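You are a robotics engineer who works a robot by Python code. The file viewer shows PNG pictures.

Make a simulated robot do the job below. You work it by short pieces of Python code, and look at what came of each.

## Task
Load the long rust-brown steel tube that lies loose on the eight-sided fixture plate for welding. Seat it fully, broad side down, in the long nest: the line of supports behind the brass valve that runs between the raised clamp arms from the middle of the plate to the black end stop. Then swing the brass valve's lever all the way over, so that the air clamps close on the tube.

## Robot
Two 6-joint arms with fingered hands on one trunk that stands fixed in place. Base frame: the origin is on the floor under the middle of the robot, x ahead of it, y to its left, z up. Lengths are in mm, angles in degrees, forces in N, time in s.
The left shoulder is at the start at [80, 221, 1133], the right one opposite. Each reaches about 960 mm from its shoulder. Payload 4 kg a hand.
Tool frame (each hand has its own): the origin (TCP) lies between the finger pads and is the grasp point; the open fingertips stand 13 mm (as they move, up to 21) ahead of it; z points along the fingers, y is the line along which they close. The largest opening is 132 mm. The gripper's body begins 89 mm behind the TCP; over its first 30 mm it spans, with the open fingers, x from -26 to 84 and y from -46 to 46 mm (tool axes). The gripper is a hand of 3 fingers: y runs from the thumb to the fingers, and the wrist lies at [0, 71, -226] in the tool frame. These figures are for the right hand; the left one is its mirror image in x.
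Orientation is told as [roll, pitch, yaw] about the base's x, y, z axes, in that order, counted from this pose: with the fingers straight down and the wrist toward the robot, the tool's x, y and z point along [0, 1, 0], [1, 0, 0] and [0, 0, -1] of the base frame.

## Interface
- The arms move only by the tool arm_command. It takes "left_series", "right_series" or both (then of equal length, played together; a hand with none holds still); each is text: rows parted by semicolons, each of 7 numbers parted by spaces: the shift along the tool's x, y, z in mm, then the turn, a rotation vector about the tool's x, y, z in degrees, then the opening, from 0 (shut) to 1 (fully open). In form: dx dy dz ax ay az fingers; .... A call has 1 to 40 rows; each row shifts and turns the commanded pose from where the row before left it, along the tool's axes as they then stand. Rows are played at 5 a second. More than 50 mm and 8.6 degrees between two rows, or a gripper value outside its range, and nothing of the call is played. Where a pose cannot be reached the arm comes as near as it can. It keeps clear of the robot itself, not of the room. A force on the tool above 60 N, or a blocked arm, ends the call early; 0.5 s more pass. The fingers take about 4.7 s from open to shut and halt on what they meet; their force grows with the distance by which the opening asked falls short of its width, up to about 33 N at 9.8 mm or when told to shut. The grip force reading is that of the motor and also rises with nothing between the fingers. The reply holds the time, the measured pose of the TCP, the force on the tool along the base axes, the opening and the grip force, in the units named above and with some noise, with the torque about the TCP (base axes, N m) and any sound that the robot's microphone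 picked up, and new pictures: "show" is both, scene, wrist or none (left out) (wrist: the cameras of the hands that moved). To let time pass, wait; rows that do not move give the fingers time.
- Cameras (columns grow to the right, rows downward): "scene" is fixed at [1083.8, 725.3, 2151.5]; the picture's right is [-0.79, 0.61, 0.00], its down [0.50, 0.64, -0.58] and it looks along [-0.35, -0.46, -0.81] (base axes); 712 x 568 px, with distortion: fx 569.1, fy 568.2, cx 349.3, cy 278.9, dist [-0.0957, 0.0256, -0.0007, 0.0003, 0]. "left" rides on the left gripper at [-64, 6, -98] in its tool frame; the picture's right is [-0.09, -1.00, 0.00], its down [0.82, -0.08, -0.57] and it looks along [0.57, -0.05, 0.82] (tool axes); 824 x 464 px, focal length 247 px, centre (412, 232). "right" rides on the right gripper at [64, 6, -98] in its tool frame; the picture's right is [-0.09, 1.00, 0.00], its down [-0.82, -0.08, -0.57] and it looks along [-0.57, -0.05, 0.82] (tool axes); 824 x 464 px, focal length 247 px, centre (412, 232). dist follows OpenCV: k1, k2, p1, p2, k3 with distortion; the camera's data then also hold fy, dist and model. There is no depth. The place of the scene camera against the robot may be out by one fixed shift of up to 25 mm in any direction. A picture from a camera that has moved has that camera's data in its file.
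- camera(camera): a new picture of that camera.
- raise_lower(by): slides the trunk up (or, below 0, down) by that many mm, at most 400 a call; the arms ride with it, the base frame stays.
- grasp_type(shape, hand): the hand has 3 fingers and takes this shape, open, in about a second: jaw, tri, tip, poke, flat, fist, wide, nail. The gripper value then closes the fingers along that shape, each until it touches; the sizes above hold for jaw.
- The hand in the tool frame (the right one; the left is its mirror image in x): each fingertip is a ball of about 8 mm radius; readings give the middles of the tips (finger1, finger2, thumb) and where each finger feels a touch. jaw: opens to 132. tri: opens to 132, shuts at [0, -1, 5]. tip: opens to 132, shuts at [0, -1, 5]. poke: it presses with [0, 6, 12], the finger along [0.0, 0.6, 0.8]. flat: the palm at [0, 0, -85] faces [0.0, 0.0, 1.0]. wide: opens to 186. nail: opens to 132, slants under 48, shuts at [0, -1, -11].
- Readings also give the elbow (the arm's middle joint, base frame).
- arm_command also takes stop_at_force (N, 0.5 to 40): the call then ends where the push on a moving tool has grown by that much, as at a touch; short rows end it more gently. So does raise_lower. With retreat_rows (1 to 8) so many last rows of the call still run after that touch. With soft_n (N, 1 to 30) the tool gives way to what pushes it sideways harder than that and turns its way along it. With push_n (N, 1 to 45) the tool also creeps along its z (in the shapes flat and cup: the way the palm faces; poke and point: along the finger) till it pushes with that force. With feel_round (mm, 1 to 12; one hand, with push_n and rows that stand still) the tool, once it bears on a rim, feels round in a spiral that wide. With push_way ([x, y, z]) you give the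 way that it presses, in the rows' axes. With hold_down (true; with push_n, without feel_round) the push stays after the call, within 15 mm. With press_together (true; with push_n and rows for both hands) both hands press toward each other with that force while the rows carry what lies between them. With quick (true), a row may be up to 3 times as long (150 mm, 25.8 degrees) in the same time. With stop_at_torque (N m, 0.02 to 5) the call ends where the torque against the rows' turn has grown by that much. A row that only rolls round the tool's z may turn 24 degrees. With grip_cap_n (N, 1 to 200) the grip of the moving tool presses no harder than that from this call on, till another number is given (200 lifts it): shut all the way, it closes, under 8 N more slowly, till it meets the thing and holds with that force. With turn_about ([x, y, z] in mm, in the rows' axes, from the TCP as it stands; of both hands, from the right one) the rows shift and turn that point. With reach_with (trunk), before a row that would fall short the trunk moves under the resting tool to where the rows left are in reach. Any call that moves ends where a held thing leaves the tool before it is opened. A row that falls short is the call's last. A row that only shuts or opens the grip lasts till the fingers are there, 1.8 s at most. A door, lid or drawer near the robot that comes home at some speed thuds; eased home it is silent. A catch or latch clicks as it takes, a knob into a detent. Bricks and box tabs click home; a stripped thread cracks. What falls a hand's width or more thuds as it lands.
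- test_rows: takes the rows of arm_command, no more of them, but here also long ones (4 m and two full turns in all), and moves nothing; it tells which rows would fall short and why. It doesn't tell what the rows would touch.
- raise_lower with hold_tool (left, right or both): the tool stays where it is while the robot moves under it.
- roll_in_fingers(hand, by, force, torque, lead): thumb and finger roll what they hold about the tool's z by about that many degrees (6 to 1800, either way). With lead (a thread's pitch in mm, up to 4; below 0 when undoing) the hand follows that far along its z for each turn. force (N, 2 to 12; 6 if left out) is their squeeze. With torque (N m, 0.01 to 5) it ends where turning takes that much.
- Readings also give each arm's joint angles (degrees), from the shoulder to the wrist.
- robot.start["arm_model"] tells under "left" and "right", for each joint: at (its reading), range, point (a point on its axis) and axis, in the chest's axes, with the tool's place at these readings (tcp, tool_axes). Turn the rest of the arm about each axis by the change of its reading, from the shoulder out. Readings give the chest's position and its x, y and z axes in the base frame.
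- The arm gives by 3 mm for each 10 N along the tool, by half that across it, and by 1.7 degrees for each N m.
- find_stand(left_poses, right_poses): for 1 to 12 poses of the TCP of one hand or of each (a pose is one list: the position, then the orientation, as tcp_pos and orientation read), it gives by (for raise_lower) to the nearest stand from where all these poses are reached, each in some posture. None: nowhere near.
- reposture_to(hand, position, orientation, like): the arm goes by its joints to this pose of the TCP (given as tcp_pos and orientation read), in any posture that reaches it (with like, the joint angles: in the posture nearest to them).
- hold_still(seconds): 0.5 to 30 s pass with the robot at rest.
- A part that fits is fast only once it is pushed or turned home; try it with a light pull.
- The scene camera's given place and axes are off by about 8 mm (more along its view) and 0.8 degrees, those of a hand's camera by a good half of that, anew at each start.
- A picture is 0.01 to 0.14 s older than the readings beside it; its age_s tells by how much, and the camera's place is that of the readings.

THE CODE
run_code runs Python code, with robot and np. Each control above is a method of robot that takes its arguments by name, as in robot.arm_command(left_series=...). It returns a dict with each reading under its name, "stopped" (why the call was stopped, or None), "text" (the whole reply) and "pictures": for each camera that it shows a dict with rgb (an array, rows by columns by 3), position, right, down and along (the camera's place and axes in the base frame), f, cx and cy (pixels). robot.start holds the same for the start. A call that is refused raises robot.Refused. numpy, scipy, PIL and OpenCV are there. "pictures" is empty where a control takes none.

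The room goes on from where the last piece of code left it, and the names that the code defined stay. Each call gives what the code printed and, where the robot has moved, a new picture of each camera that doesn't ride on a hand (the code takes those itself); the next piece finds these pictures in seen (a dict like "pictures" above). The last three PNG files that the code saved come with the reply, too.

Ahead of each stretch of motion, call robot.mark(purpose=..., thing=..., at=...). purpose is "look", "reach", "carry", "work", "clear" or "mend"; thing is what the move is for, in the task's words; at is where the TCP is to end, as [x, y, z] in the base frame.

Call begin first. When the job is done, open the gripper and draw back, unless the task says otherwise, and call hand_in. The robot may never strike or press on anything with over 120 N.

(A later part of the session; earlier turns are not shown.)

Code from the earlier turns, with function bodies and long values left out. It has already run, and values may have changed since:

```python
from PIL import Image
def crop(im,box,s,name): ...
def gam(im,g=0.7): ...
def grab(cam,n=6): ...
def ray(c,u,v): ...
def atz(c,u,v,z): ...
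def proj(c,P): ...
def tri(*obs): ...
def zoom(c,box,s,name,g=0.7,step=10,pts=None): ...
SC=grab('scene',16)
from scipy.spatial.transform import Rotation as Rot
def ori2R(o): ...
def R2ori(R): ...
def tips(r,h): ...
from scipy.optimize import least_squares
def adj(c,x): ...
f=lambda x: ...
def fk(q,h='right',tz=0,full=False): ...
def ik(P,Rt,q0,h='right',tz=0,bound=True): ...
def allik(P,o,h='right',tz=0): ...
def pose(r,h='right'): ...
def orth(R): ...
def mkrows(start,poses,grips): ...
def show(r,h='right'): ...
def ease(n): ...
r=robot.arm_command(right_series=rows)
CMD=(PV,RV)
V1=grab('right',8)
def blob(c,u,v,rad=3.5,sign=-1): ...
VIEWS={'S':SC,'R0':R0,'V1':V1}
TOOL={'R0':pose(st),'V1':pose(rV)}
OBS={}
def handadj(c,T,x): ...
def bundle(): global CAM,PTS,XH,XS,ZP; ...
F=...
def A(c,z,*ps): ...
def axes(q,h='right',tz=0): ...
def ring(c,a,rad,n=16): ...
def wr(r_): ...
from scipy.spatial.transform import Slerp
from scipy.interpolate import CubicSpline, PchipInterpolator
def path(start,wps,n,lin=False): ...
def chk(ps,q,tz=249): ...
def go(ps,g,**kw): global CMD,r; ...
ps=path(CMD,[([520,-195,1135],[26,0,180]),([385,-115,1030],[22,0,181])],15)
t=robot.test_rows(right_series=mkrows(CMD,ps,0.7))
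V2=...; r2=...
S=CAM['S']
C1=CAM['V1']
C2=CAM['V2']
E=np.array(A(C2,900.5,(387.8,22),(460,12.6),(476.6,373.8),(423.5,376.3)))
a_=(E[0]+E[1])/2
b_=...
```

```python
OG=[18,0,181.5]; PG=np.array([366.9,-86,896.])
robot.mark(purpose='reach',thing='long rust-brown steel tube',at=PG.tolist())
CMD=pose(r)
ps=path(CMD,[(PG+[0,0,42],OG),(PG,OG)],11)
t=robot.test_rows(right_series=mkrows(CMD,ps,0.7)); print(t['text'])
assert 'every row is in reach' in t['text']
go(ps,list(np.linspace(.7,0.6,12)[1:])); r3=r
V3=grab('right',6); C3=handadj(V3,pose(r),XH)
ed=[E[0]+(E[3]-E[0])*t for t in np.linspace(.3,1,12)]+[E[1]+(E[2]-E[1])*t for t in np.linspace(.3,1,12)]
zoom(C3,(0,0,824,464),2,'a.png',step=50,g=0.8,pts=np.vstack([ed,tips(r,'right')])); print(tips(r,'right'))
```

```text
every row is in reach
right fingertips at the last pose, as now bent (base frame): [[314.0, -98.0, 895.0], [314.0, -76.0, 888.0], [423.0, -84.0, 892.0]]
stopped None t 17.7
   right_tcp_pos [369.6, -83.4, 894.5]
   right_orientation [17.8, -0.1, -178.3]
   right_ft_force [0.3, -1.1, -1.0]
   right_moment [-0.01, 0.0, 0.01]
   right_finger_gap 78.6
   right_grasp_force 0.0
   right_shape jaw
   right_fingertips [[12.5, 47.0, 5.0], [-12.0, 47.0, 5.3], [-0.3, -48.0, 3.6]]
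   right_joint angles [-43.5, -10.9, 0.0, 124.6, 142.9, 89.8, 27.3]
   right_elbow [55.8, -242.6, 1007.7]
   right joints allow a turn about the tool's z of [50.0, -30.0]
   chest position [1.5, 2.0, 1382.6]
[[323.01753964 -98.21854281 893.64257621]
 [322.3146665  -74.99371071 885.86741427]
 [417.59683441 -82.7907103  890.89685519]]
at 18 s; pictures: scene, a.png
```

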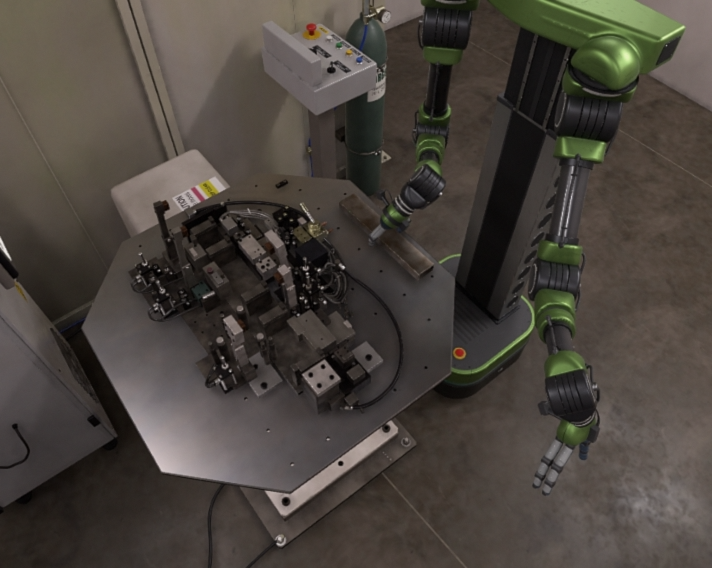

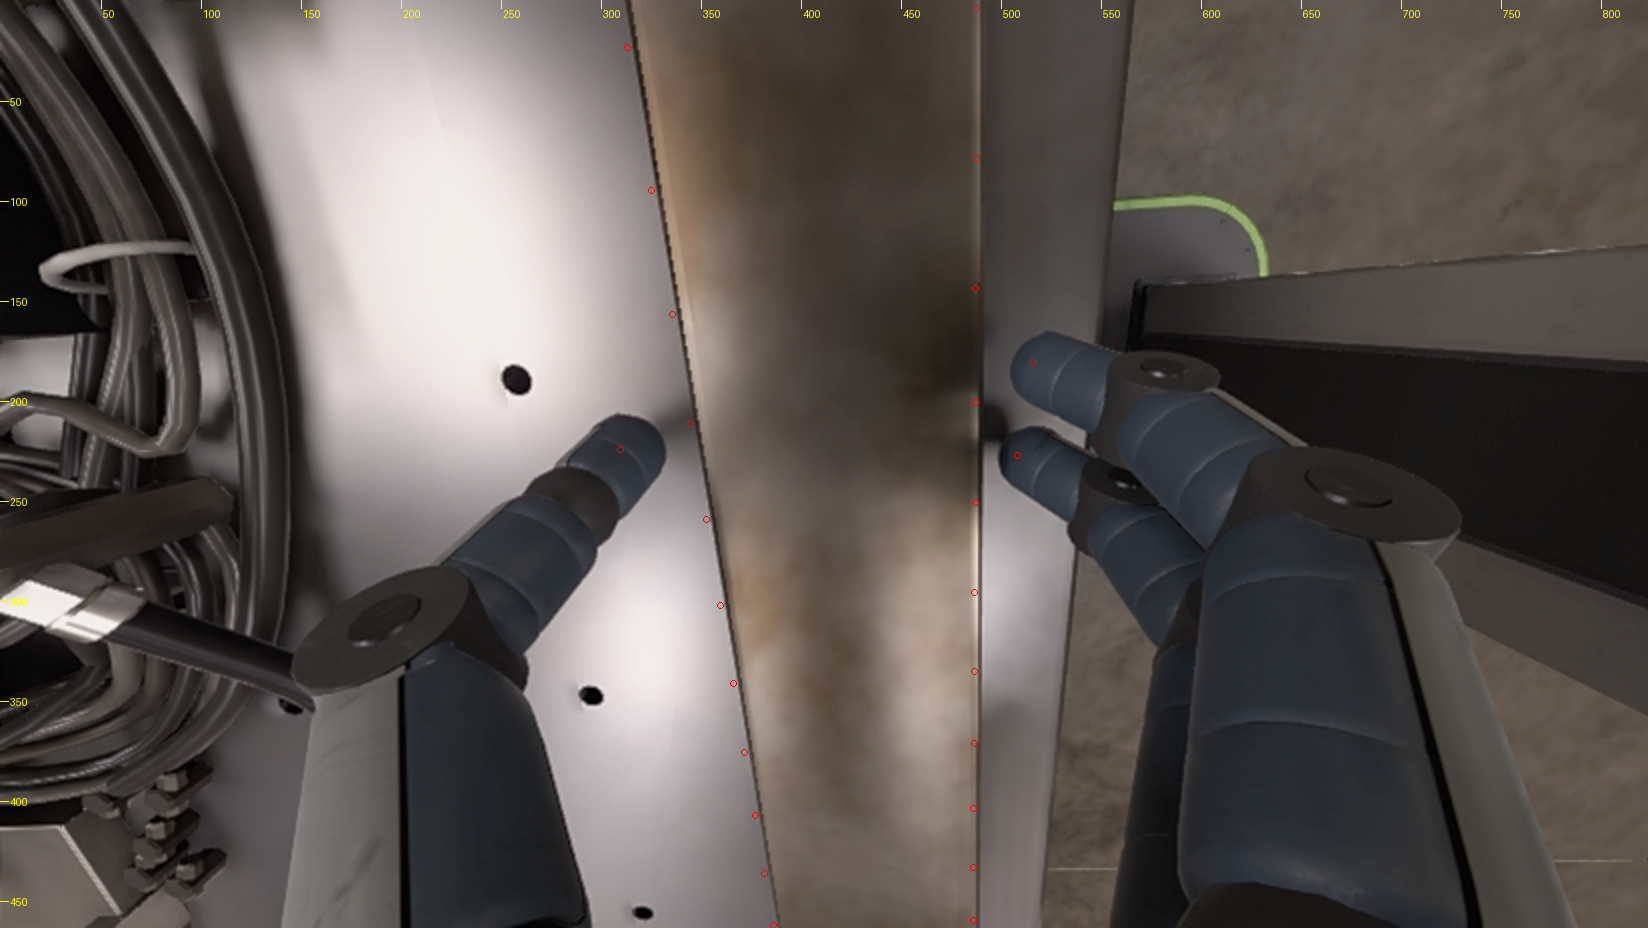

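```python
def rel(ds,g,rots=None,**kw):
    """base-frame steps from the present commanded pose"""
    global CMD
    CMD=pose(r); P,R_=CMD; ps=[]
    for i,d in enumerate(ds):
        P=P+np.array(d,float)
        if rots is not None: R_=Rot.from_rotvec(rots[i],degrees=True).as_matrix()@R_
        ps.append((P,R_))
    return go(ps,g,**kw)
rel([[-3.3,-2.6,1.4],[0,0,0],[0,0,0],[0,0,0]],[0.55,0,0,0]); r4=r; print(r['text'])
V4=grab('right',6); C4=handadj(V4,pose(r),XH)
zoom(C4,(0,0,824,464),2,'a.png',step=50,g=0.8,pts=np.vstack([ed,tips(r,'right')])); print(tips(r,'right'))
```

```text
stopped None t 19.6
   right_tcp_pos [366.1, -87.1, 896.7]
   right_orientation [17.8, -0.2, -178.4]
   right_ft_force [4.6, -0.7, 0.0]
   right_mean force [2.62, -0.58, -0.04]
   right_moment [0.01, 0.13, -0.04]
   right_finger_gap 53.8
   right_grasp_force 33.0
   right_shape jaw
   right_fingertips [[11.4, 34.5, 5.1], [-11.7, 33.8, 5.6], [0.2, -36.0, 3.5]]
   right_touch [[11.7, 29.1, 5.8], [-12.4, 28.9, 5.8], [-0.1, -30.1, 3.3]]
   right_joint angles [-43.4, -11.3, 0.0, 125.3, 142.9, 90.2, 27.0]
   right_elbow [53.7, -247.2, 1007.4]
   right joints allow a turn about the tool's z of [50.0, -30.0]
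   chest position [2.2, 1.8, 1382.6]
time_s: 19.6
left_tcp_pos: [532.4, 687.2, 994.1]
left_orientation: [21.4, -19.4, -3.8]
left_ft_force: [-0.6, 0.1, 0.2]
left_mean force: [-0.19, 0.03, 0.39]
left_moment: [0.03, 0.0, -0.03]
left_finger_gap: 131.9
left_grasp_force: 0.0
left_shape: jaw
left_fingertips: [[-12.4, 74.2, 4.9], [11.7, 74.0, 5.1], [-0.5, -74.9, 3.4]]
left_joint angles: [40.9, 37.3, 0.0, 77.5, -30.4, -115.4, -47.0]
left_elbow: [273.6, 388.5, 1109.2]
right_tcp_pos: [366.1, -87.1, 896.7]
right_orientation: [17.8, -0.2, -178.4]
right_ft_force: [4.6, -0.7, 0.0]
right_mean force: [2.62, -0.58, -0.04]
right_moment: [0.01, 0.13, -0.04]
right_finger_gap: 53.8
right_grasp_force: 33.0
right_shape: jaw
right_fingertips: [[11.4, 34.5, 5.1], [-11.7, 33.8, 5.6], [0.2, -36.0, 3.5]]
right_touch: [[11.7, 29.1, 5.8], [-12.4, 28.9, 5.8], [-0.1, -30.1, 3.3]]
right_joint angles: [-43.4, -11.3, 0.0, 125.3, 142.9, 90.2, 27.0]
right_elbow: [53.7, -247.2, 1007.4]
right joints allow a turn about the tool's z of: [50.0, -30.0]
trunk travel left (down, up): [-636.0, 204.0]
chest position: [2.2, 1.8, 1382.6]
chest axes: [[1.0, 0.0, -0.0024], [0.0, 1.0, -0.0012], [0.0024, 0.0012, 1.0]]
[[ 331.95547782 -100.47190565  895.4495024 ]
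 [ 332.01905363  -78.62026957  887.90947862]
 [ 402.10952164  -87.35501402  893.30304267]]
at 20 s; pictures: scene, a.png
```

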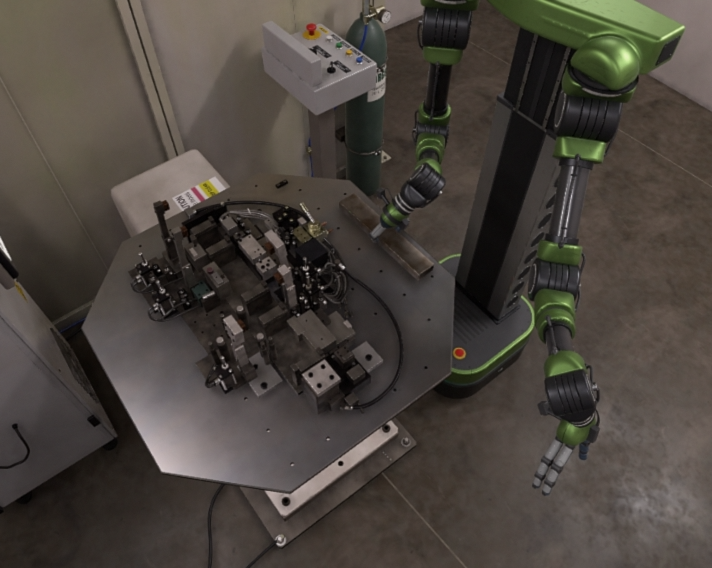

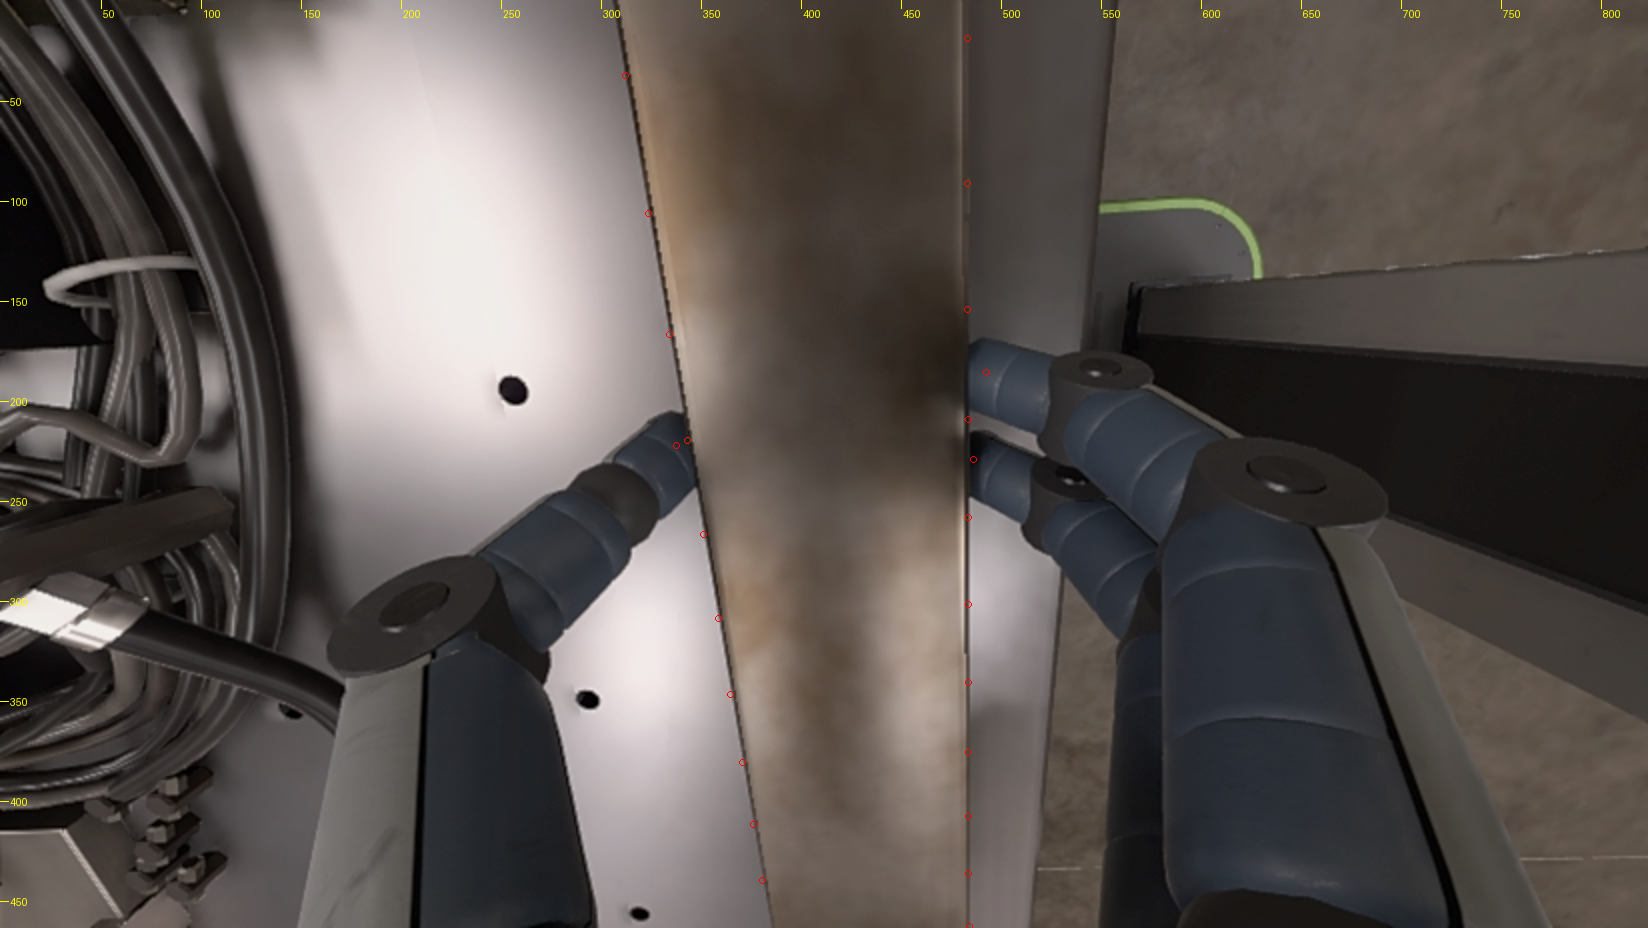

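```python
print('rodA',tri((C1,448.5,347.5),(C2,19,296),(S,304,258.3)),'rodB',tri((C1,431,386.5),(C2,15.5,366.5)),'pin',tri((C1,387.5,88),(S,222,203)),'tie',tri((C1,436.5,109),(S,247.8,208.3)),'knob',tri((C1,403.5,289.5),(C2,67,203)))
robot.mark(purpose='carry',thing='long rust-brown steel tube',at=[792,-227,976])
rel([[0,0,5],[0,0,10],[0,-1,15],[1,-4,18],[3,-7,14]],0); r5=r
V5=grab('right',6)
Image.fromarray(np.vstack([gam(V4['rgb']),gam(V5['rgb'])])).resize((1236,1392)).save('a.png')
```

```text
rodA (array([ 643.4,  -77.7, 1003.3]), [0.4, 0.4, 0.4]) rodB (array([ 669.4,  -26.2, 1003.8]), [0.1, 0.1]) pin (array([ 697.4, -426.9,  951. ]), [0.6, 0.6]) tie (array([ 627.3, -415.4,  891.7]), [0.4, 0.4]) knob (array([ 702.4, -133.3,  927.5]), [0.0, 0.0])
stopped None t 21.1
   right_tcp_pos [370.3, -97.1, 960.1]
   right_orientation [17.7, -0.1, -178.3]
   right_ft_force [0.1, 0.5, -13.5]
   right_moment [0.05, 0.0, 0.03]
   right_finger_gap 53.8
   right_grasp_force 32.6
   right_shape jaw
   right_fingertips [[12.2, 35.8, 5.0], [-11.9, 34.5, 5.2], [0.2, -36.0, 3.5]]
   right_touch [[12.4, 29.5, 5.0], [-11.5, 30.2, 4.9], [-0.1, -30.2, 2.4]]
   right_joint angles [-41.3, -7.9, 0.0, 133.8, 143.4, 98.4, 18.5]
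   right_elbow [68.6, -229.6, 1006.2]
   right joints allow a turn about the tool's z of [40.0, -20.0]
   chest position [3.9, 0.8, 1382.4]
at 21 s; pictures: scene, a.png
```

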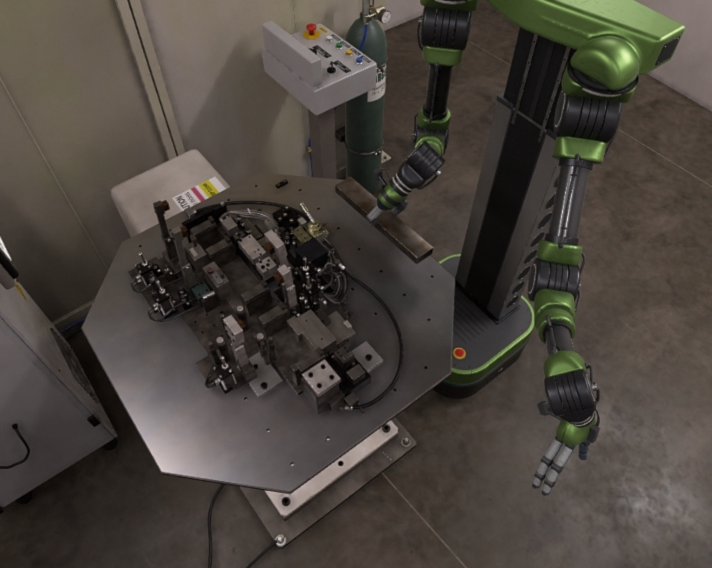

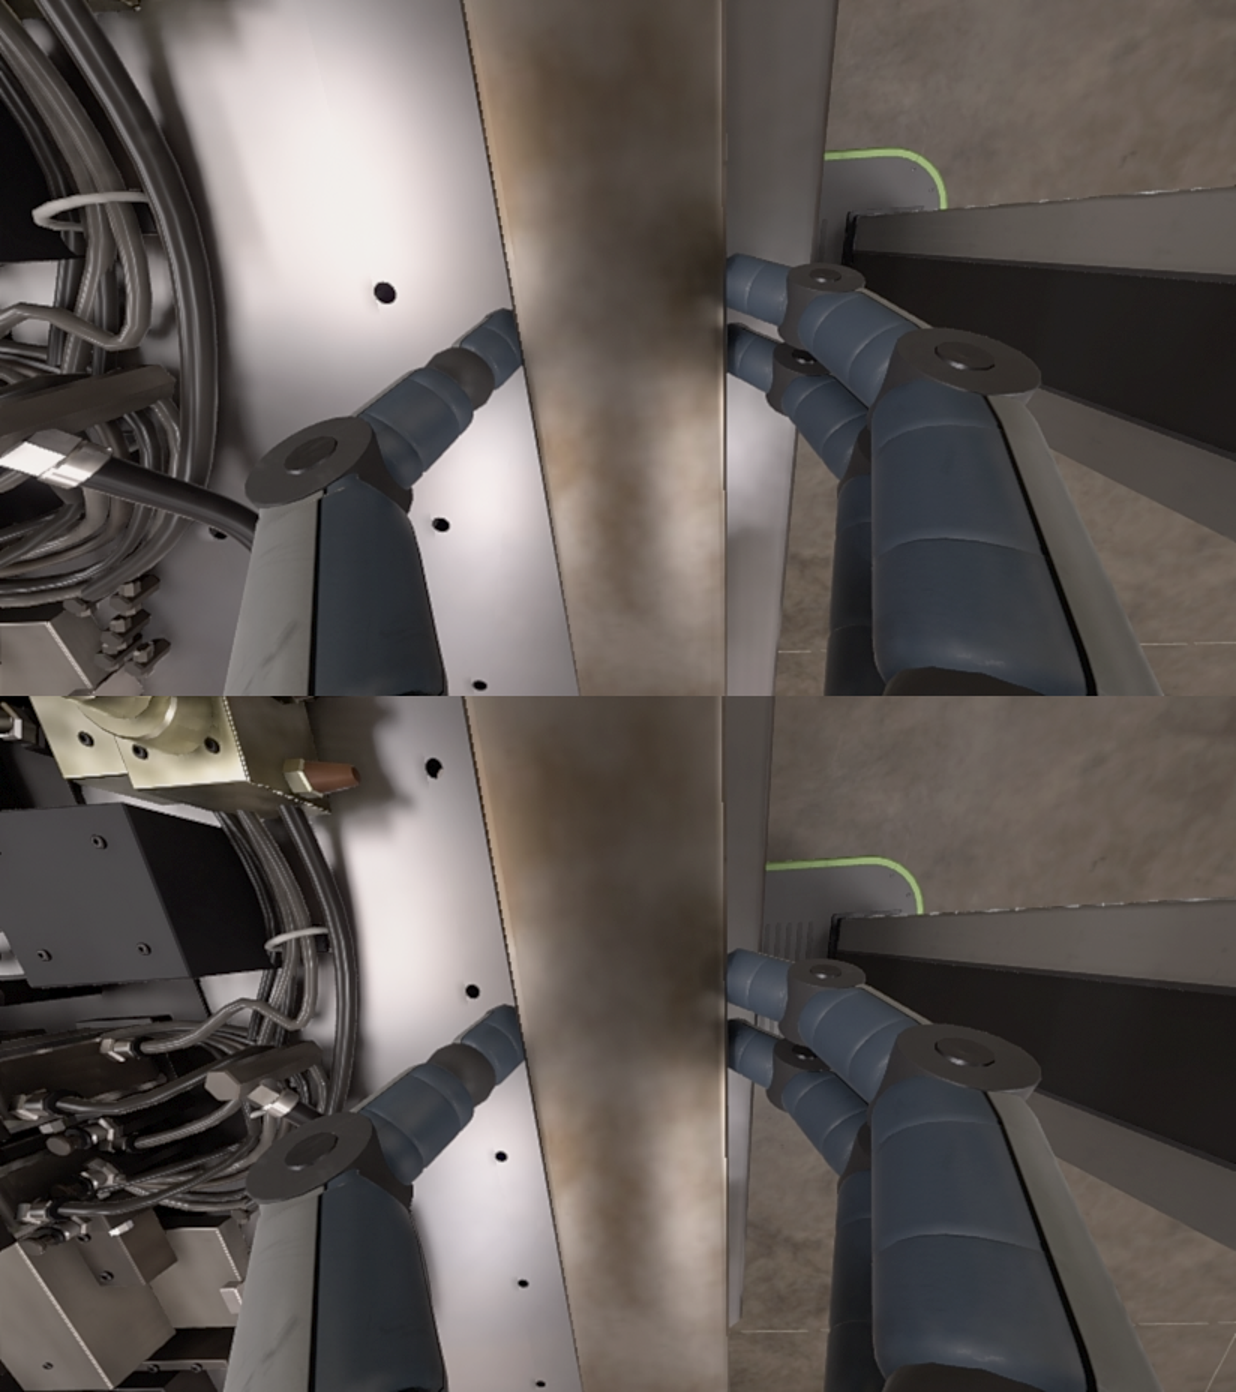

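```python
CMD=pose(r)
ps=path(CMD,[([415,-195,1030],[19,0,181]),([540,-315,1057],[23,0,180]),([690,-325,1057],[23,0,180]),([768,-298,1046],[21.5,0,180]),([781,-252,1032],[19,0,180]),([791,-224,1012],[17.8,-0.1,180])],30)
chk(ps[1::2],r['right_joint angles'])
t=robot.test_rows(right_series=mkrows(CMD,ps,0)); print(t['text'])
if 'every row is in reach' in t['text']:
    go(ps,0); r6=r
    V6=grab('right',8); S6=grab('scene',10); zoom(V6,(0,0,824,464),2,'a.png',step=50,g=0.8); zoom(S6,(140,130,360,340),6,'b.png')
```

```text
[ 376. -117.  978.] [  18.   -0. -178.] [-38.  -7.   0. 136. 145.  99.  14.] 0.0
[ 386. -142.  998.] [  18.   -0. -179.] [-32.  -6.   0. 139. 147. 101.   8.] 0.0
[ 401. -171. 1019.] [  19.   -0. -179.] [-26.  -3.   0. 141. 150. 102.   2.] 0.0
[ 420. -203. 1033.] [  19.   -0. -179.] [-19.  -1.   0. 141. 153. 102.  -4.] 0.0
[ 447. -242. 1043.] [  20.   -0. -179.] [-11.   3.   0. 138. 158. 101. -10.] 0.0
[ 483. -283. 1052.] [  21.   -0. -180.] [ -4.   8.   0. 134. 161. 100. -15.] 0.0
[ 524. -311. 1057.] [  23.   -0. -180.] [  0.  13.   0. 126. 163.  97. -18.] 0.0
[ 571. -319. 1057.] [ 23.   0. 180.] [  1.  19.   0. 118. 163.  94. -17.] 0.0
[ 625. -323. 1057.] [ 23.   0. 180.] [  2.  26.   0. 107. 164.  90. -16.] 0.0
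[ 679. -325. 1057.] [ 23.   0. 180.] [  2.  32.   0.  95. 164.  85. -15.] 0.0
[ 729. -319. 1054.] [ 22.   0. 180.] [  1.  39.   0.  82. 164.  79. -13.] 0.0
[ 766. -300. 1047.] [ 22.   0. 180.] [ -0.  45.   0.  71. 163.  74.  -9.] 0.0
[ 777. -270. 1038.] [ 20.   0. 180.] [ -3.  46.   0.  67. 162.  73.  -6.] 0.0
[ 784. -242. 1027.] [ 19.  -0. 180.] [ -5.  47.   0.  63. 162.  71.  -2.] 0.0
[ 791. -224. 1012.] [ 18.  -0. 180.] [ -6.  48.   0.  58. 161.  68.   0.] 0.0
every row is in reach
right fingertips at the last pose, as now bent (base frame): [[754.0, -238.0, 1012.0], [754.0, -215.0, 1005.0], [825.0, -226.0, 1011.0]]
stopped None t 28.4
   right_tcp_pos [791.0, -226.5, 1013.3]
   right_orientation [17.9, -0.1, -179.8]
   right_ft_force [0.0, 0.7, -12.8]
   right_moment [-0.01, -0.01, 0.0]
   right_finger_gap 54.1
   right_grasp_force 32.9
   right_shape jaw
   right_fingertips [[12.8, 34.7, 4.5], [-12.6, 34.4, 5.0], [0.2, -36.0, 3.5]]
   right_touch [[12.3, 29.3, 5.3], [-12.7, 28.7, 5.7], [-0.2, -31.1, 3.5]]
   right_joint angles [-5.7, 47.2, 0.0, 61.8, 161.5, 69.6, -0.8]
   right_elbow [380.9, -192.9, 1155.7]
   right joints allow a turn about the tool's z of [70.0, 0.0]
   chest position [7.3, 0.7, 1382.6]
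at 28 s; pictures: scene, a.png, b.png
```

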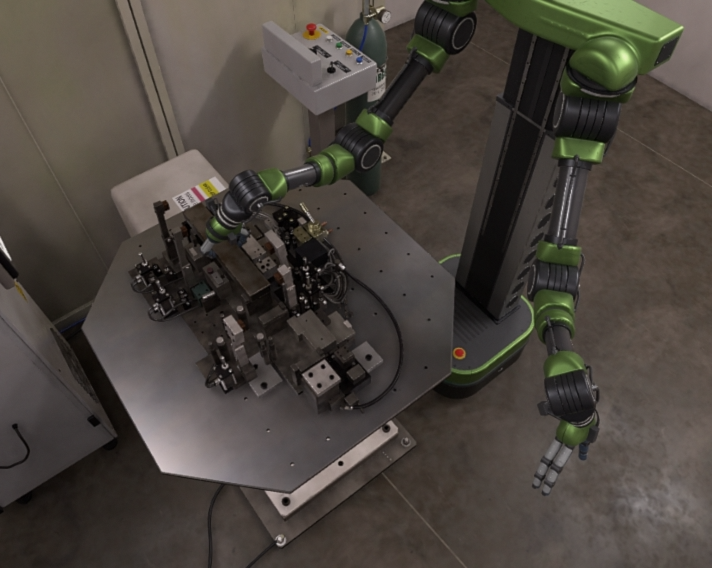

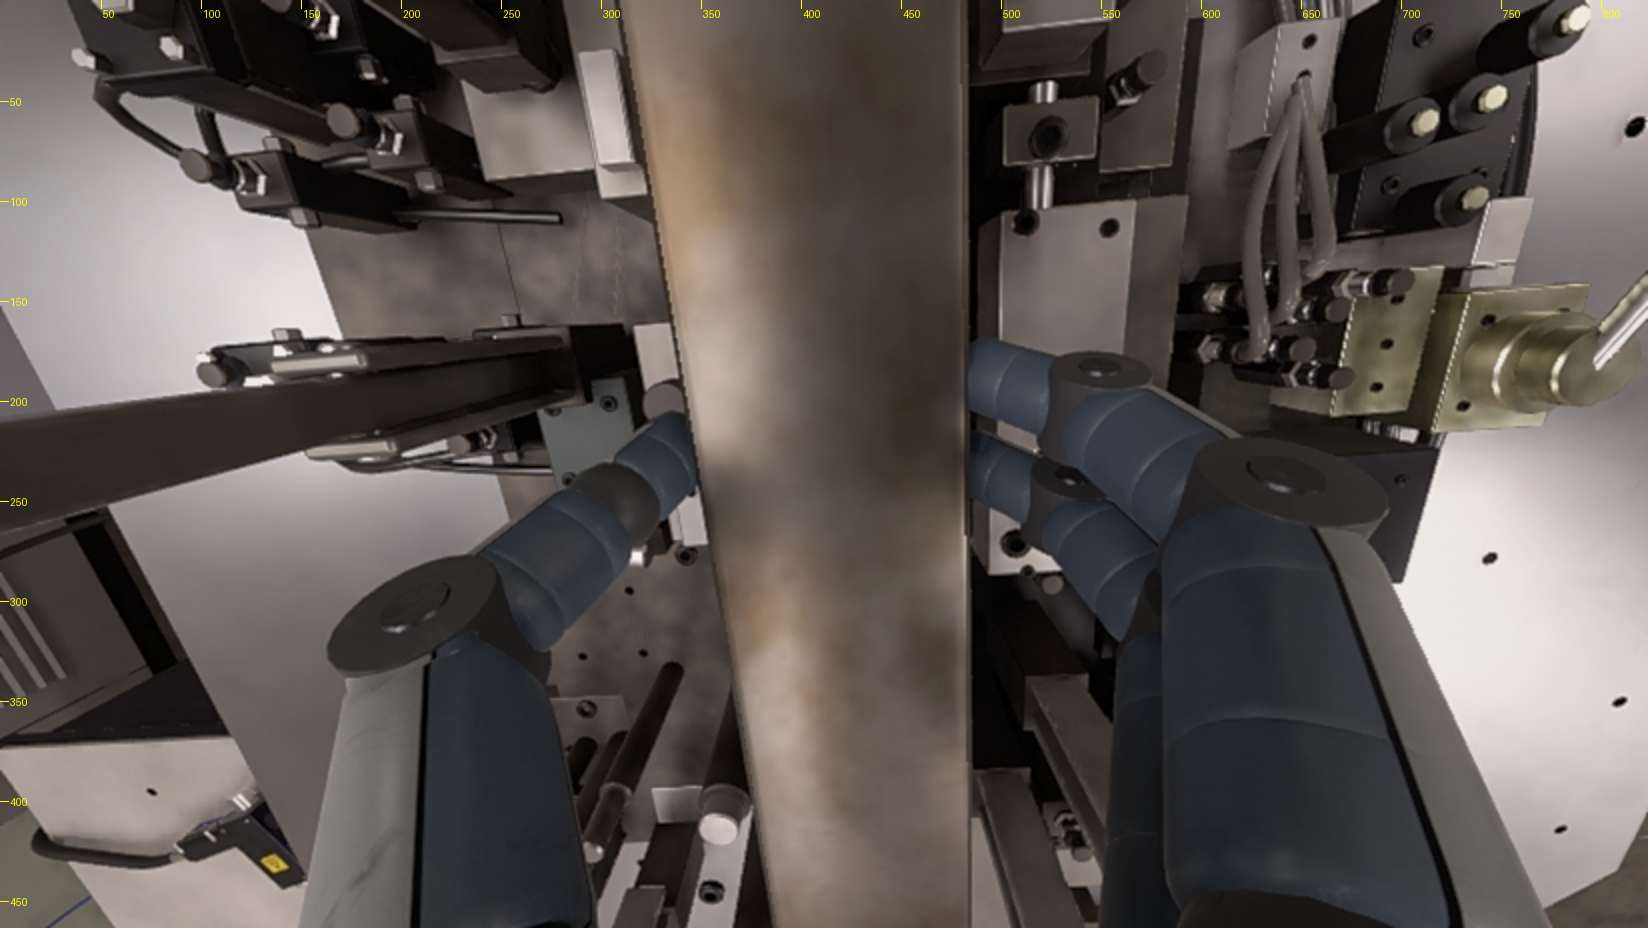

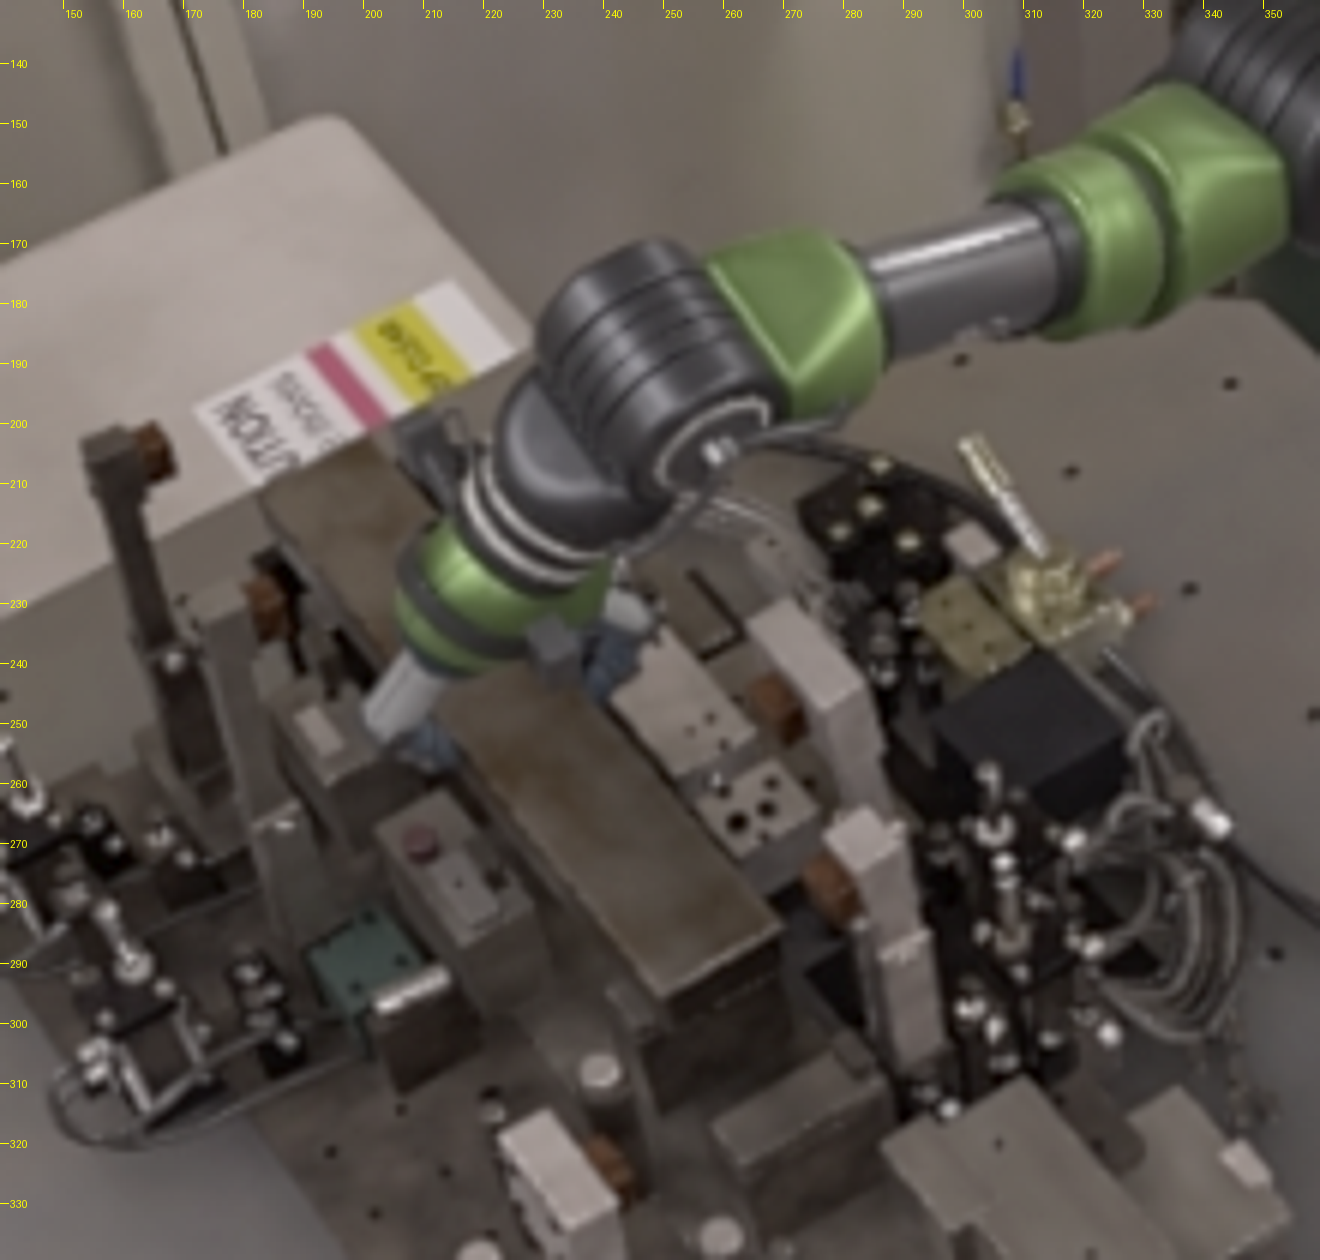

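```python
def locate(V,T,items):
    C=handadj(V,T,XH); P=np.array([PTS[n] for n,_ in items]); U0=proj(C,P)
    U=np.array([blob(V,*u,rad) for u,(n,rad) in zip(U0,items)])
    s=least_squares(lambda x:np.r_[((proj(adj(C,x),P)-U)/0.5).ravel(),x[:3]/1.0,x[3:]/0.2],np.zeros(6),loss='soft_l1')
    print('cam corr',s.x.round(2),'res',np.linalg.norm(proj(adj(C,s.x),P)-U,axis=1).round(1)); return adj(C,s.x)
C6=locate(V6,pose(r6),[('brass1',5),('brass2',5),('h1',5.5),('h2',5),('h3',4.5),('b1',9)])
def edges(V,vs=(20,60,100,140,280,330,380,430,455)):
    G=V['rgb'].astype(float).mean(2)
    for v in vs:
        u=int(310+v*0.168); print(v,u-6,G[v,u-6:u+8].astype(int),478,G[v,478:490].astype(int))
edges(V6)
print(tri((C6,358.8,413.5),(C1,303.7,354.6)),PTS['post'])
for z in (1016,1019,1022): print(z,A(S,z,(250.3,295.3),(269.6,284),(182.7,211),(202,202.5)))
zoom(V6,(290,0,510,120),6,'a.png');zoom(V6,(340,360,510,464),7,'b.png')
```

```text
cam corr [ 0.81  1.1  -1.54  0.38  0.02  0.58] res [ 0.5  0.4  3.  11.1  3.1  1.4]
20 307 [ 82  84  86  51  26  36  75  78  81  87  92  97 105 106] 478 [58 63 44 42 45 36  8  0  3  3  3  7]
60 314 [ 36  17  21  28  26  38  80  83  89  99 107 114 111 109] 478 [57 66 74 49 46 45 14  0  1  1  1  1]
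100 320 [ 29  29  31  32  35  31  48 101 100 102 112 123 126 127] 478 [55 62 69 49 47 50 17  0  1  1  2  2]
140 327 [ 58  58  57  55  33  29  66 112 112 118 129 136 131 132] 478 [44 48 51 40 40 43 20  1  1  0  5 26]
280 351 [42 43 43 43 37 37 47 52 56 62 69 71 74 75] 478 [102 105 111 128 148  71  42  16   1   2   2   6]
330 359 [ 46  45  43  41  40  40  42  57  65  76  91  95  98 101] 478 [59 64 67 67 65 46 45 22  1  1  2  1]
380 367 [  6   4   4   2  10  39  52  67  77  89 107 121 123 124] 478 [89 92 96 95 88 57 42 34  8  0  2  2]
430 376 [ 14  15  13  10  21  52  55  81  92 103 113 115 116 116] 478 [ 77  77  78  80  81  77  46  54 102 100  98  99]
455 380 [ 6  6  7  5 13 38 51 74 79 85 91 92 92 92] 478 [ 59  59  61  62  66  67  45  54 103 102 100 100]
(array([846.1, -65.9, 981.3]), [0.0, 0.0]) [847.75041401 -63.98364875 978.13396689]
1016 [[815.4, -54.3, 1016.0], [760.3, -54.2, 1016.0], [818.0, -405.1, 1016.0], [760.8, -400.4, 1016.0]]
1019 [[816.1, -52.3, 1019.0], [761.1, -52.1, 1019.0], [818.7, -402.1, 1019.0], [761.7, -397.5, 1019.0]]
1022 [[816.8, -50.3, 1022.0], [762.0, -50.1, 1022.0], [819.4, -399.2, 1022.0], [762.5, -394.5, 1022.0]]
at 28 s; pictures: a.png, b.png
```

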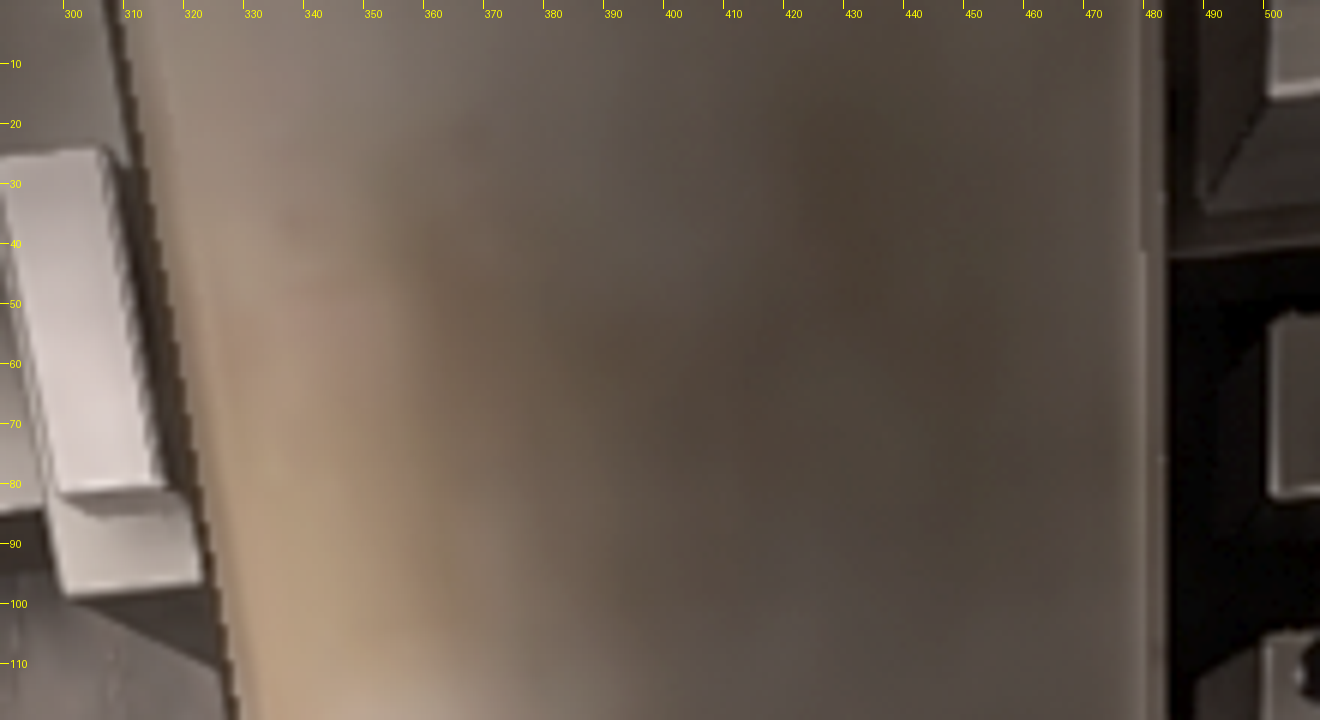

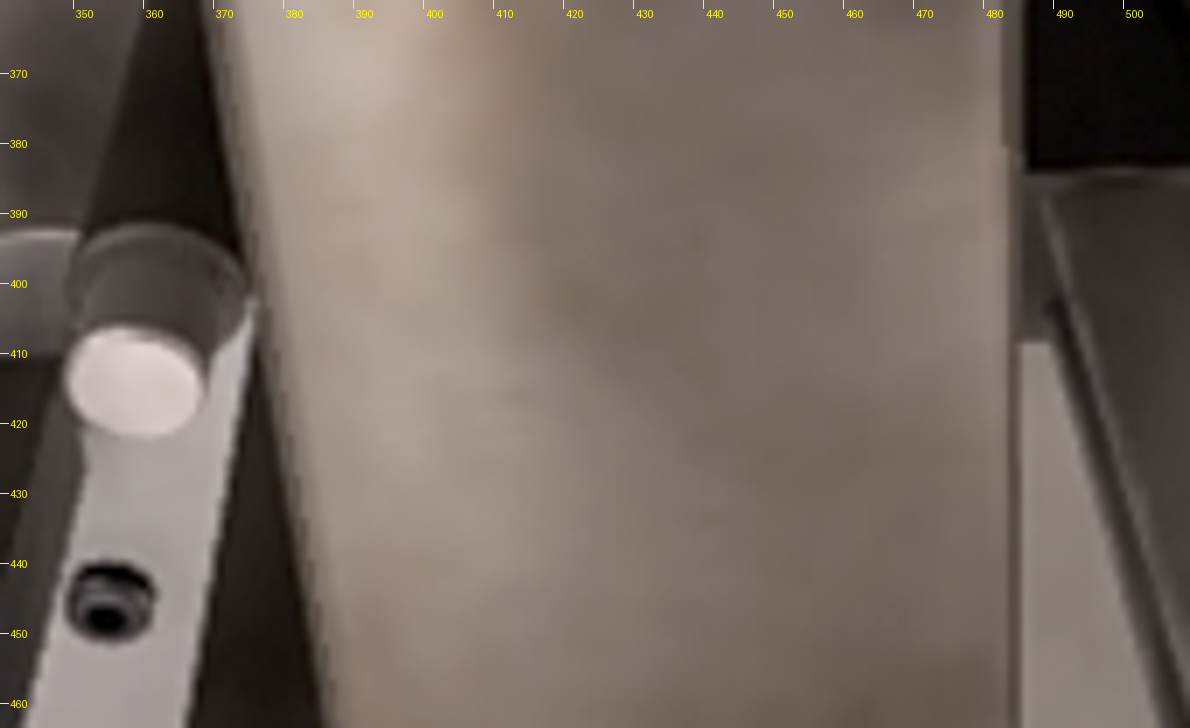

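```python
C6=handadj(V6,pose(r6),XH)
m={'brass1':(693.3,171.7,5),'brass2':(688,193.3,5),'h1':(744.7,279,5.5),'h2':(809.5,351,5),'h3':(780.3,414.5,4.5),'b1':(507,271.5,9)}
for n in ['brass1','brass2','h0','h1','h2','h3','h7','h10','b1','post','k1','k2','k3']: print(n,proj(C6,PTS[n]).round(1))
for p in [(744.7,279),(809.5,351),(780.3,414.5),(817,63.5),(75.5,396)]: print(p,atz(C6,*p,ZP).round(1))
Vk={k:v for k,v in V6.items() if k!='rgb'};print(Vk); T=pose(r6); print(T[1].T@(V6['position']-T[0]),T[1].T@V6['right'],T[1].T@V6['along'])
for V,T in ((V1,TOOL['V1']),(V2,TOOL['V2'])): print(T[1].T@(V['position']-T[0]),T[1].T@V['right'],T[1].T@V['along'])
```

```text
brass1 [[690.8 172.3]]
brass2 [[686.  193.6]]
h0 [[814.7  63.9]]
h1 [[742.1 278.3]]
h2 [[716.8 354. ]]
h3 [[696.  416.1]]
h7 [[616.6 419.1]]
h10 [[629.6 358.2]]
b1 [[506.7 271.4]]
post [[360.  413.3]]
k1 [[782.8  11. ]]
k2 [[731.5  99.7]]
k3 [[707.5  61.9]]
(744.7, 279) [447.3 -99.1 874.2]
(809.5, 351) [346.5   2.  874.2]
(780.3, 414.5) [345.8 102.7 874.2]
(817, 63.5) [ 448.2 -300.3  874.2]
(75.5, 396) [1280.7   21.1  874.2]
{'position': array([ 785.7, -256.9, 1128.3]), 'right': array([-0.9961,  0.084 , -0.027 ]), 'down': array([0.0722, 0.9523, 0.2965]), 'along': array([ 0.0506,  0.2933, -0.9547]), 'f': 247.1, 'cx': 412.0, 'cy': 232.0, 'age_s': 0.049}
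[  64.25374589    5.60678804 -100.08631308] [-0.09207497  0.99575208  0.00046039] [-0.57233808 -0.05328969  0.8183072 ]
[ 65.36142039   5.56869989 -99.56889226] [-0.09057864  0.99596016  0.00123838] [-0.57282078 -0.05306017  0.81797108]
[ 63.25365887   4.7012871  -98.80795788] [-0.09060672  0.99590127  0.00239435] [-0.57183292 -0.05392814  0.81858978]
at 28 s; pictures: none, as the robot has not moved
```

```python
VIEWS['V6']=V6;TOOL['V6']=pose(r6)
for n,p in {'brass1':(693.3,171.7,5),'brass2':(688,193.3,5),'h1':(744.7,279,5.5),'b1':(507,271.5,9)}.items(): OBS[n]['V6']=blob(V6,*p)
OBS['post']['V6']=(358.8,414);OBS['h0']['V6']=(817,63.5)
OBS['h11']={'V6':blob(V6,780.3,414.5,4.5),'S':blob(SC,431.5,275.8,2.5)}
OBS['p1']={'V6':blob(V6,314.5,295.3,3.5),'V1':blob(V1,290.3,297.5,2.5)}
OBS['p2']={'V6':blob(V6,321.5,326.3,3.5),'V1':blob(V1,293,319,2.5)}
OBS['p3']={'V6':blob(V6,291,328,3.5),'V1':blob(V1,274.3,320.2,2.5),'S':blob(SC,213.8,324.8,2)}
OBS['w3']={'V6':blob(V6,554,113.7,7),'V1':blob(V1,396,200.5,2.8),'S':blob(SC,249,236.5,1.8)}
OBS['w4']={'V6':(524.3,67.5),'V1':(382.7,182)}
OBS['t1']={'V6':blob(V6,304.3,201.3,6),'V1':blob(V1,286.5,239.3,3),'S':blob(SC,201,282.4,1.8)}
bundle(); S=CAM['S'];C1=CAM['V1'];C2=CAM['V2'];C6=CAM['V6']
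print(C6['position']-handadj(V6,pose(r6),XH)['position'])
Lp=[(310,20),(330.6,140),(371.3,380),(384.3,455)];Rp=[(483.5,20),(483.9,140),(485.2,380),(485.3,455)]
for z in (1015,1017): print(z,A(C6,z,*Lp),A(C6,z,*Rp),sep='\n')
print('ns',A(C1,968.5,(341.2,116.3),(342.7,130.2),(348.4,184.6),(349.8,197.2),(362.2,316.5),(363.3,328.3)))
print('fs',A(C1,968.5,(298.2,143.2),(300,158.2),(311,252),(312.3,265.5)));print('endstop',A(C1,968,(289,110.5),(361.5,102.3)))
for z in (1019,): print(z,A(S,z,(250.3,295.3),(269.6,284),(182.7,211),(202,202.5)))
```

```text
scene [ -2.87 -19.17  -7.05  -0.52  -0.25   0.43] hand [-5.67 -0.8   6.25 -0.1   0.32 -0.06] sd [0.7  0.6  1.4  0.07 0.1  0.07 1.24] zp 873.2 rms 1.52
h0 [ 449.7 -300.2  873.1] [0.8 0.7 1.3] {'V1': 0.3, 'S': 0.4, 'V6': 0.1}
h1 [ 449.8 -100.6  873.4] [0.6 0.6 1.3] {'V1': 0.2, 'S': 0.2, 'V2': 0.0, 'V6': 0.2}
h2 [449.9  -0.4 873.2] [0.6 0.7 1.3] {'V1': 0.0, 'S': 0.0, 'V2': 0.0}
h3 [449.9  99.7 873.1] [0.6 0.7 1.3] {'V1': 0.1, 'S': 0.1, 'V2': 0.1}
h4 [ 450.3 -400.3  873.2] [0.8 0.9 1.3] {'V1': 0.0, 'S': 0.1}
h5 [ 550.1 -500.2  873.2] [0.8 1.  1.3] {'V1': 0.0, 'S': 0.0}
h7 [550.1  99.7 873.3] [0.6 0.7 1.3] {'V1': 0.1, 'S': 0.3, 'V2': 0.1}
hg [ 451.1 -200.6  873. ] [0.5 0.7 1.3] {'S': 0.4, 'R0': 0.3, 'V1': 0.6}
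brass1 [ 563.8 -223.1  906.4] [0.5 0.6 1.3] {'S': 0.1, 'R0': 0.2, 'V1': 0.1, 'V2': 0.1, 'V6': 0.1}
brass2 [ 563.7 -205.5  906.4] [0.5 0.6 1.3] {'S': 0.2, 'R0': 0.1, 'V1': 0.1, 'V2': 0.1, 'V6': 0.1}
brass3 [ 563.9 -240.7  906.6] [0.6 0.7 1.3] {'S': 0.3, 'R0': 0.0, 'V1': 0.0, 'V2': 0.1}
w1 [ 703.3 -218.5  946.8] [0.6 0.7 1.4] {'S': 0.1, 'R0': 0.0, 'V1': 0.1}
w2 [ 714.6 -218.   946.6] [0.6 0.8 1.5] {'S': 0.1, 'R0': 0.2, 'V1': 0.2}
g1 [ 672.5 -196.1  897.7] [0.7 0.7 1.4] {'R0': 0.3, 'V1': 0.2, 'V2': 0.1}
b1 [ 723.7 -163.3  943.9] [0.6 0.8 1.4] {'S': 0.3, 'V1': 0.4, 'V6': 0.3}
b2 [ 709.9 -161.2  943.3] [0.6 0.7 1.3] {'S': 0.1, 'V1': 0.1, 'V2': 0.1}
b3 [ 700.4 -172.6  943.1] [0.6 0.7 1.3] {'S': 0.1, 'V1': 0.1, 'V2': 0.0}
post [847.4 -64.8 977.6] [0.6 0.9 1.3] {'S': 0.1, 'V1': 0.3, 'V6': 0.1}
k1 [ 545.6 -323.9  921.5] [0.9 0.9 2.3] {'S': 0.1, 'V1': 0.0}
k2 [ 562.1 -274.   920.5] [0.8 0.8 2. ] {'S': 0.2, 'V1': 0.1}
k3 [ 585.  -299.2  920.9] [0.8 0.9 2.1] {'S': 0.0, 'V1': 0.0}
h9 [449.8 199.2 873.1] [0.7 0.8 1.3] {'V2': 0.0, 'S': 0.1}
h10 [550.1  -0.4 873.4] [0.6 0.7 1.3] {'V2': 0.1, 'V1': 0.1, 'S': 0.3}
h11 [349.6  99.1 873.3] [0.9 0.7 1.3] {'V6': 0.0, 'S': 0.0}
p1 [ 909.1 -120.5  888.2] [1.7 1.6 3.1] {'V6': 0.0, 'V1': 0.0}
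p2 [908.6 -81.1 889. ] [1.4 1.6 2.6] {'V6': 0.0, 'V1': 0.0}
p3 [ 922.  -103.5  919.9] [0.8 0.9 1.5] {'V6': 0.8, 'V1': 5.6, 'S': 3.6}
w3 [ 699.1 -272.2  946.6] [0.6 0.7 1.5] {'V6': 0.1, 'V1': 0.1, 'S': 0.0}
w4 [ 717.  -300.8  941.3] [0.6 0.8 1.6] {'V6': 0.2, 'V1': 0.5}
t1 [ 878.  -227.6  931. ] [0.7 0.8 1.6] {'V6': 0.1, 'V1': 0.3, 'S': 0.1}
[-0.06418755  0.42733358 -0.41561359]
1015
[[821.6, -302.7, 1015.0], [821.4, -262.4, 1015.0], [821.0, -138.6, 1015.0], [820.6, -79.5, 1015.0]]
[[760.4, -296.9, 1015.0], [760.2, -257.3, 1015.0], [759.3, -135.4, 1015.0], [759.0, -77.1, 1015.0]]
1017
[[820.9, -301.8, 1017.0], [820.7, -262.2, 1017.0], [820.3, -140.8, 1017.0], [819.9, -82.8, 1017.0]]
[[760.9, -296.1, 1017.0], [760.7, -257.2, 1017.0], [759.8, -137.6, 1017.0], [759.5, -80.5, 1017.0]]
ns [[760.5, -389.2, 968.5], [760.4, -371.1, 968.5], [760.3, -298.7, 968.5], [760.1, -281.5, 968.5], [759.9, -111.8, 968.5], [760.1, -94.3, 968.5]]
fs [[823.3, -360.0, 968.5], [823.3, -340.0, 968.5], [823.3, -210.0, 968.5], [823.8, -190.7, 968.5]]
endstop [[830.9, -404.0, 968.0], [731.5, -404.5, 968.0]]
1019 [[816.0, -52.8, 1019.0], [761.1, -52.6, 1019.0], [818.5, -402.2, 1019.0], [761.5, -397.5, 1019.0]]
at 28 s; pictures: none, as the robot has not moved
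```

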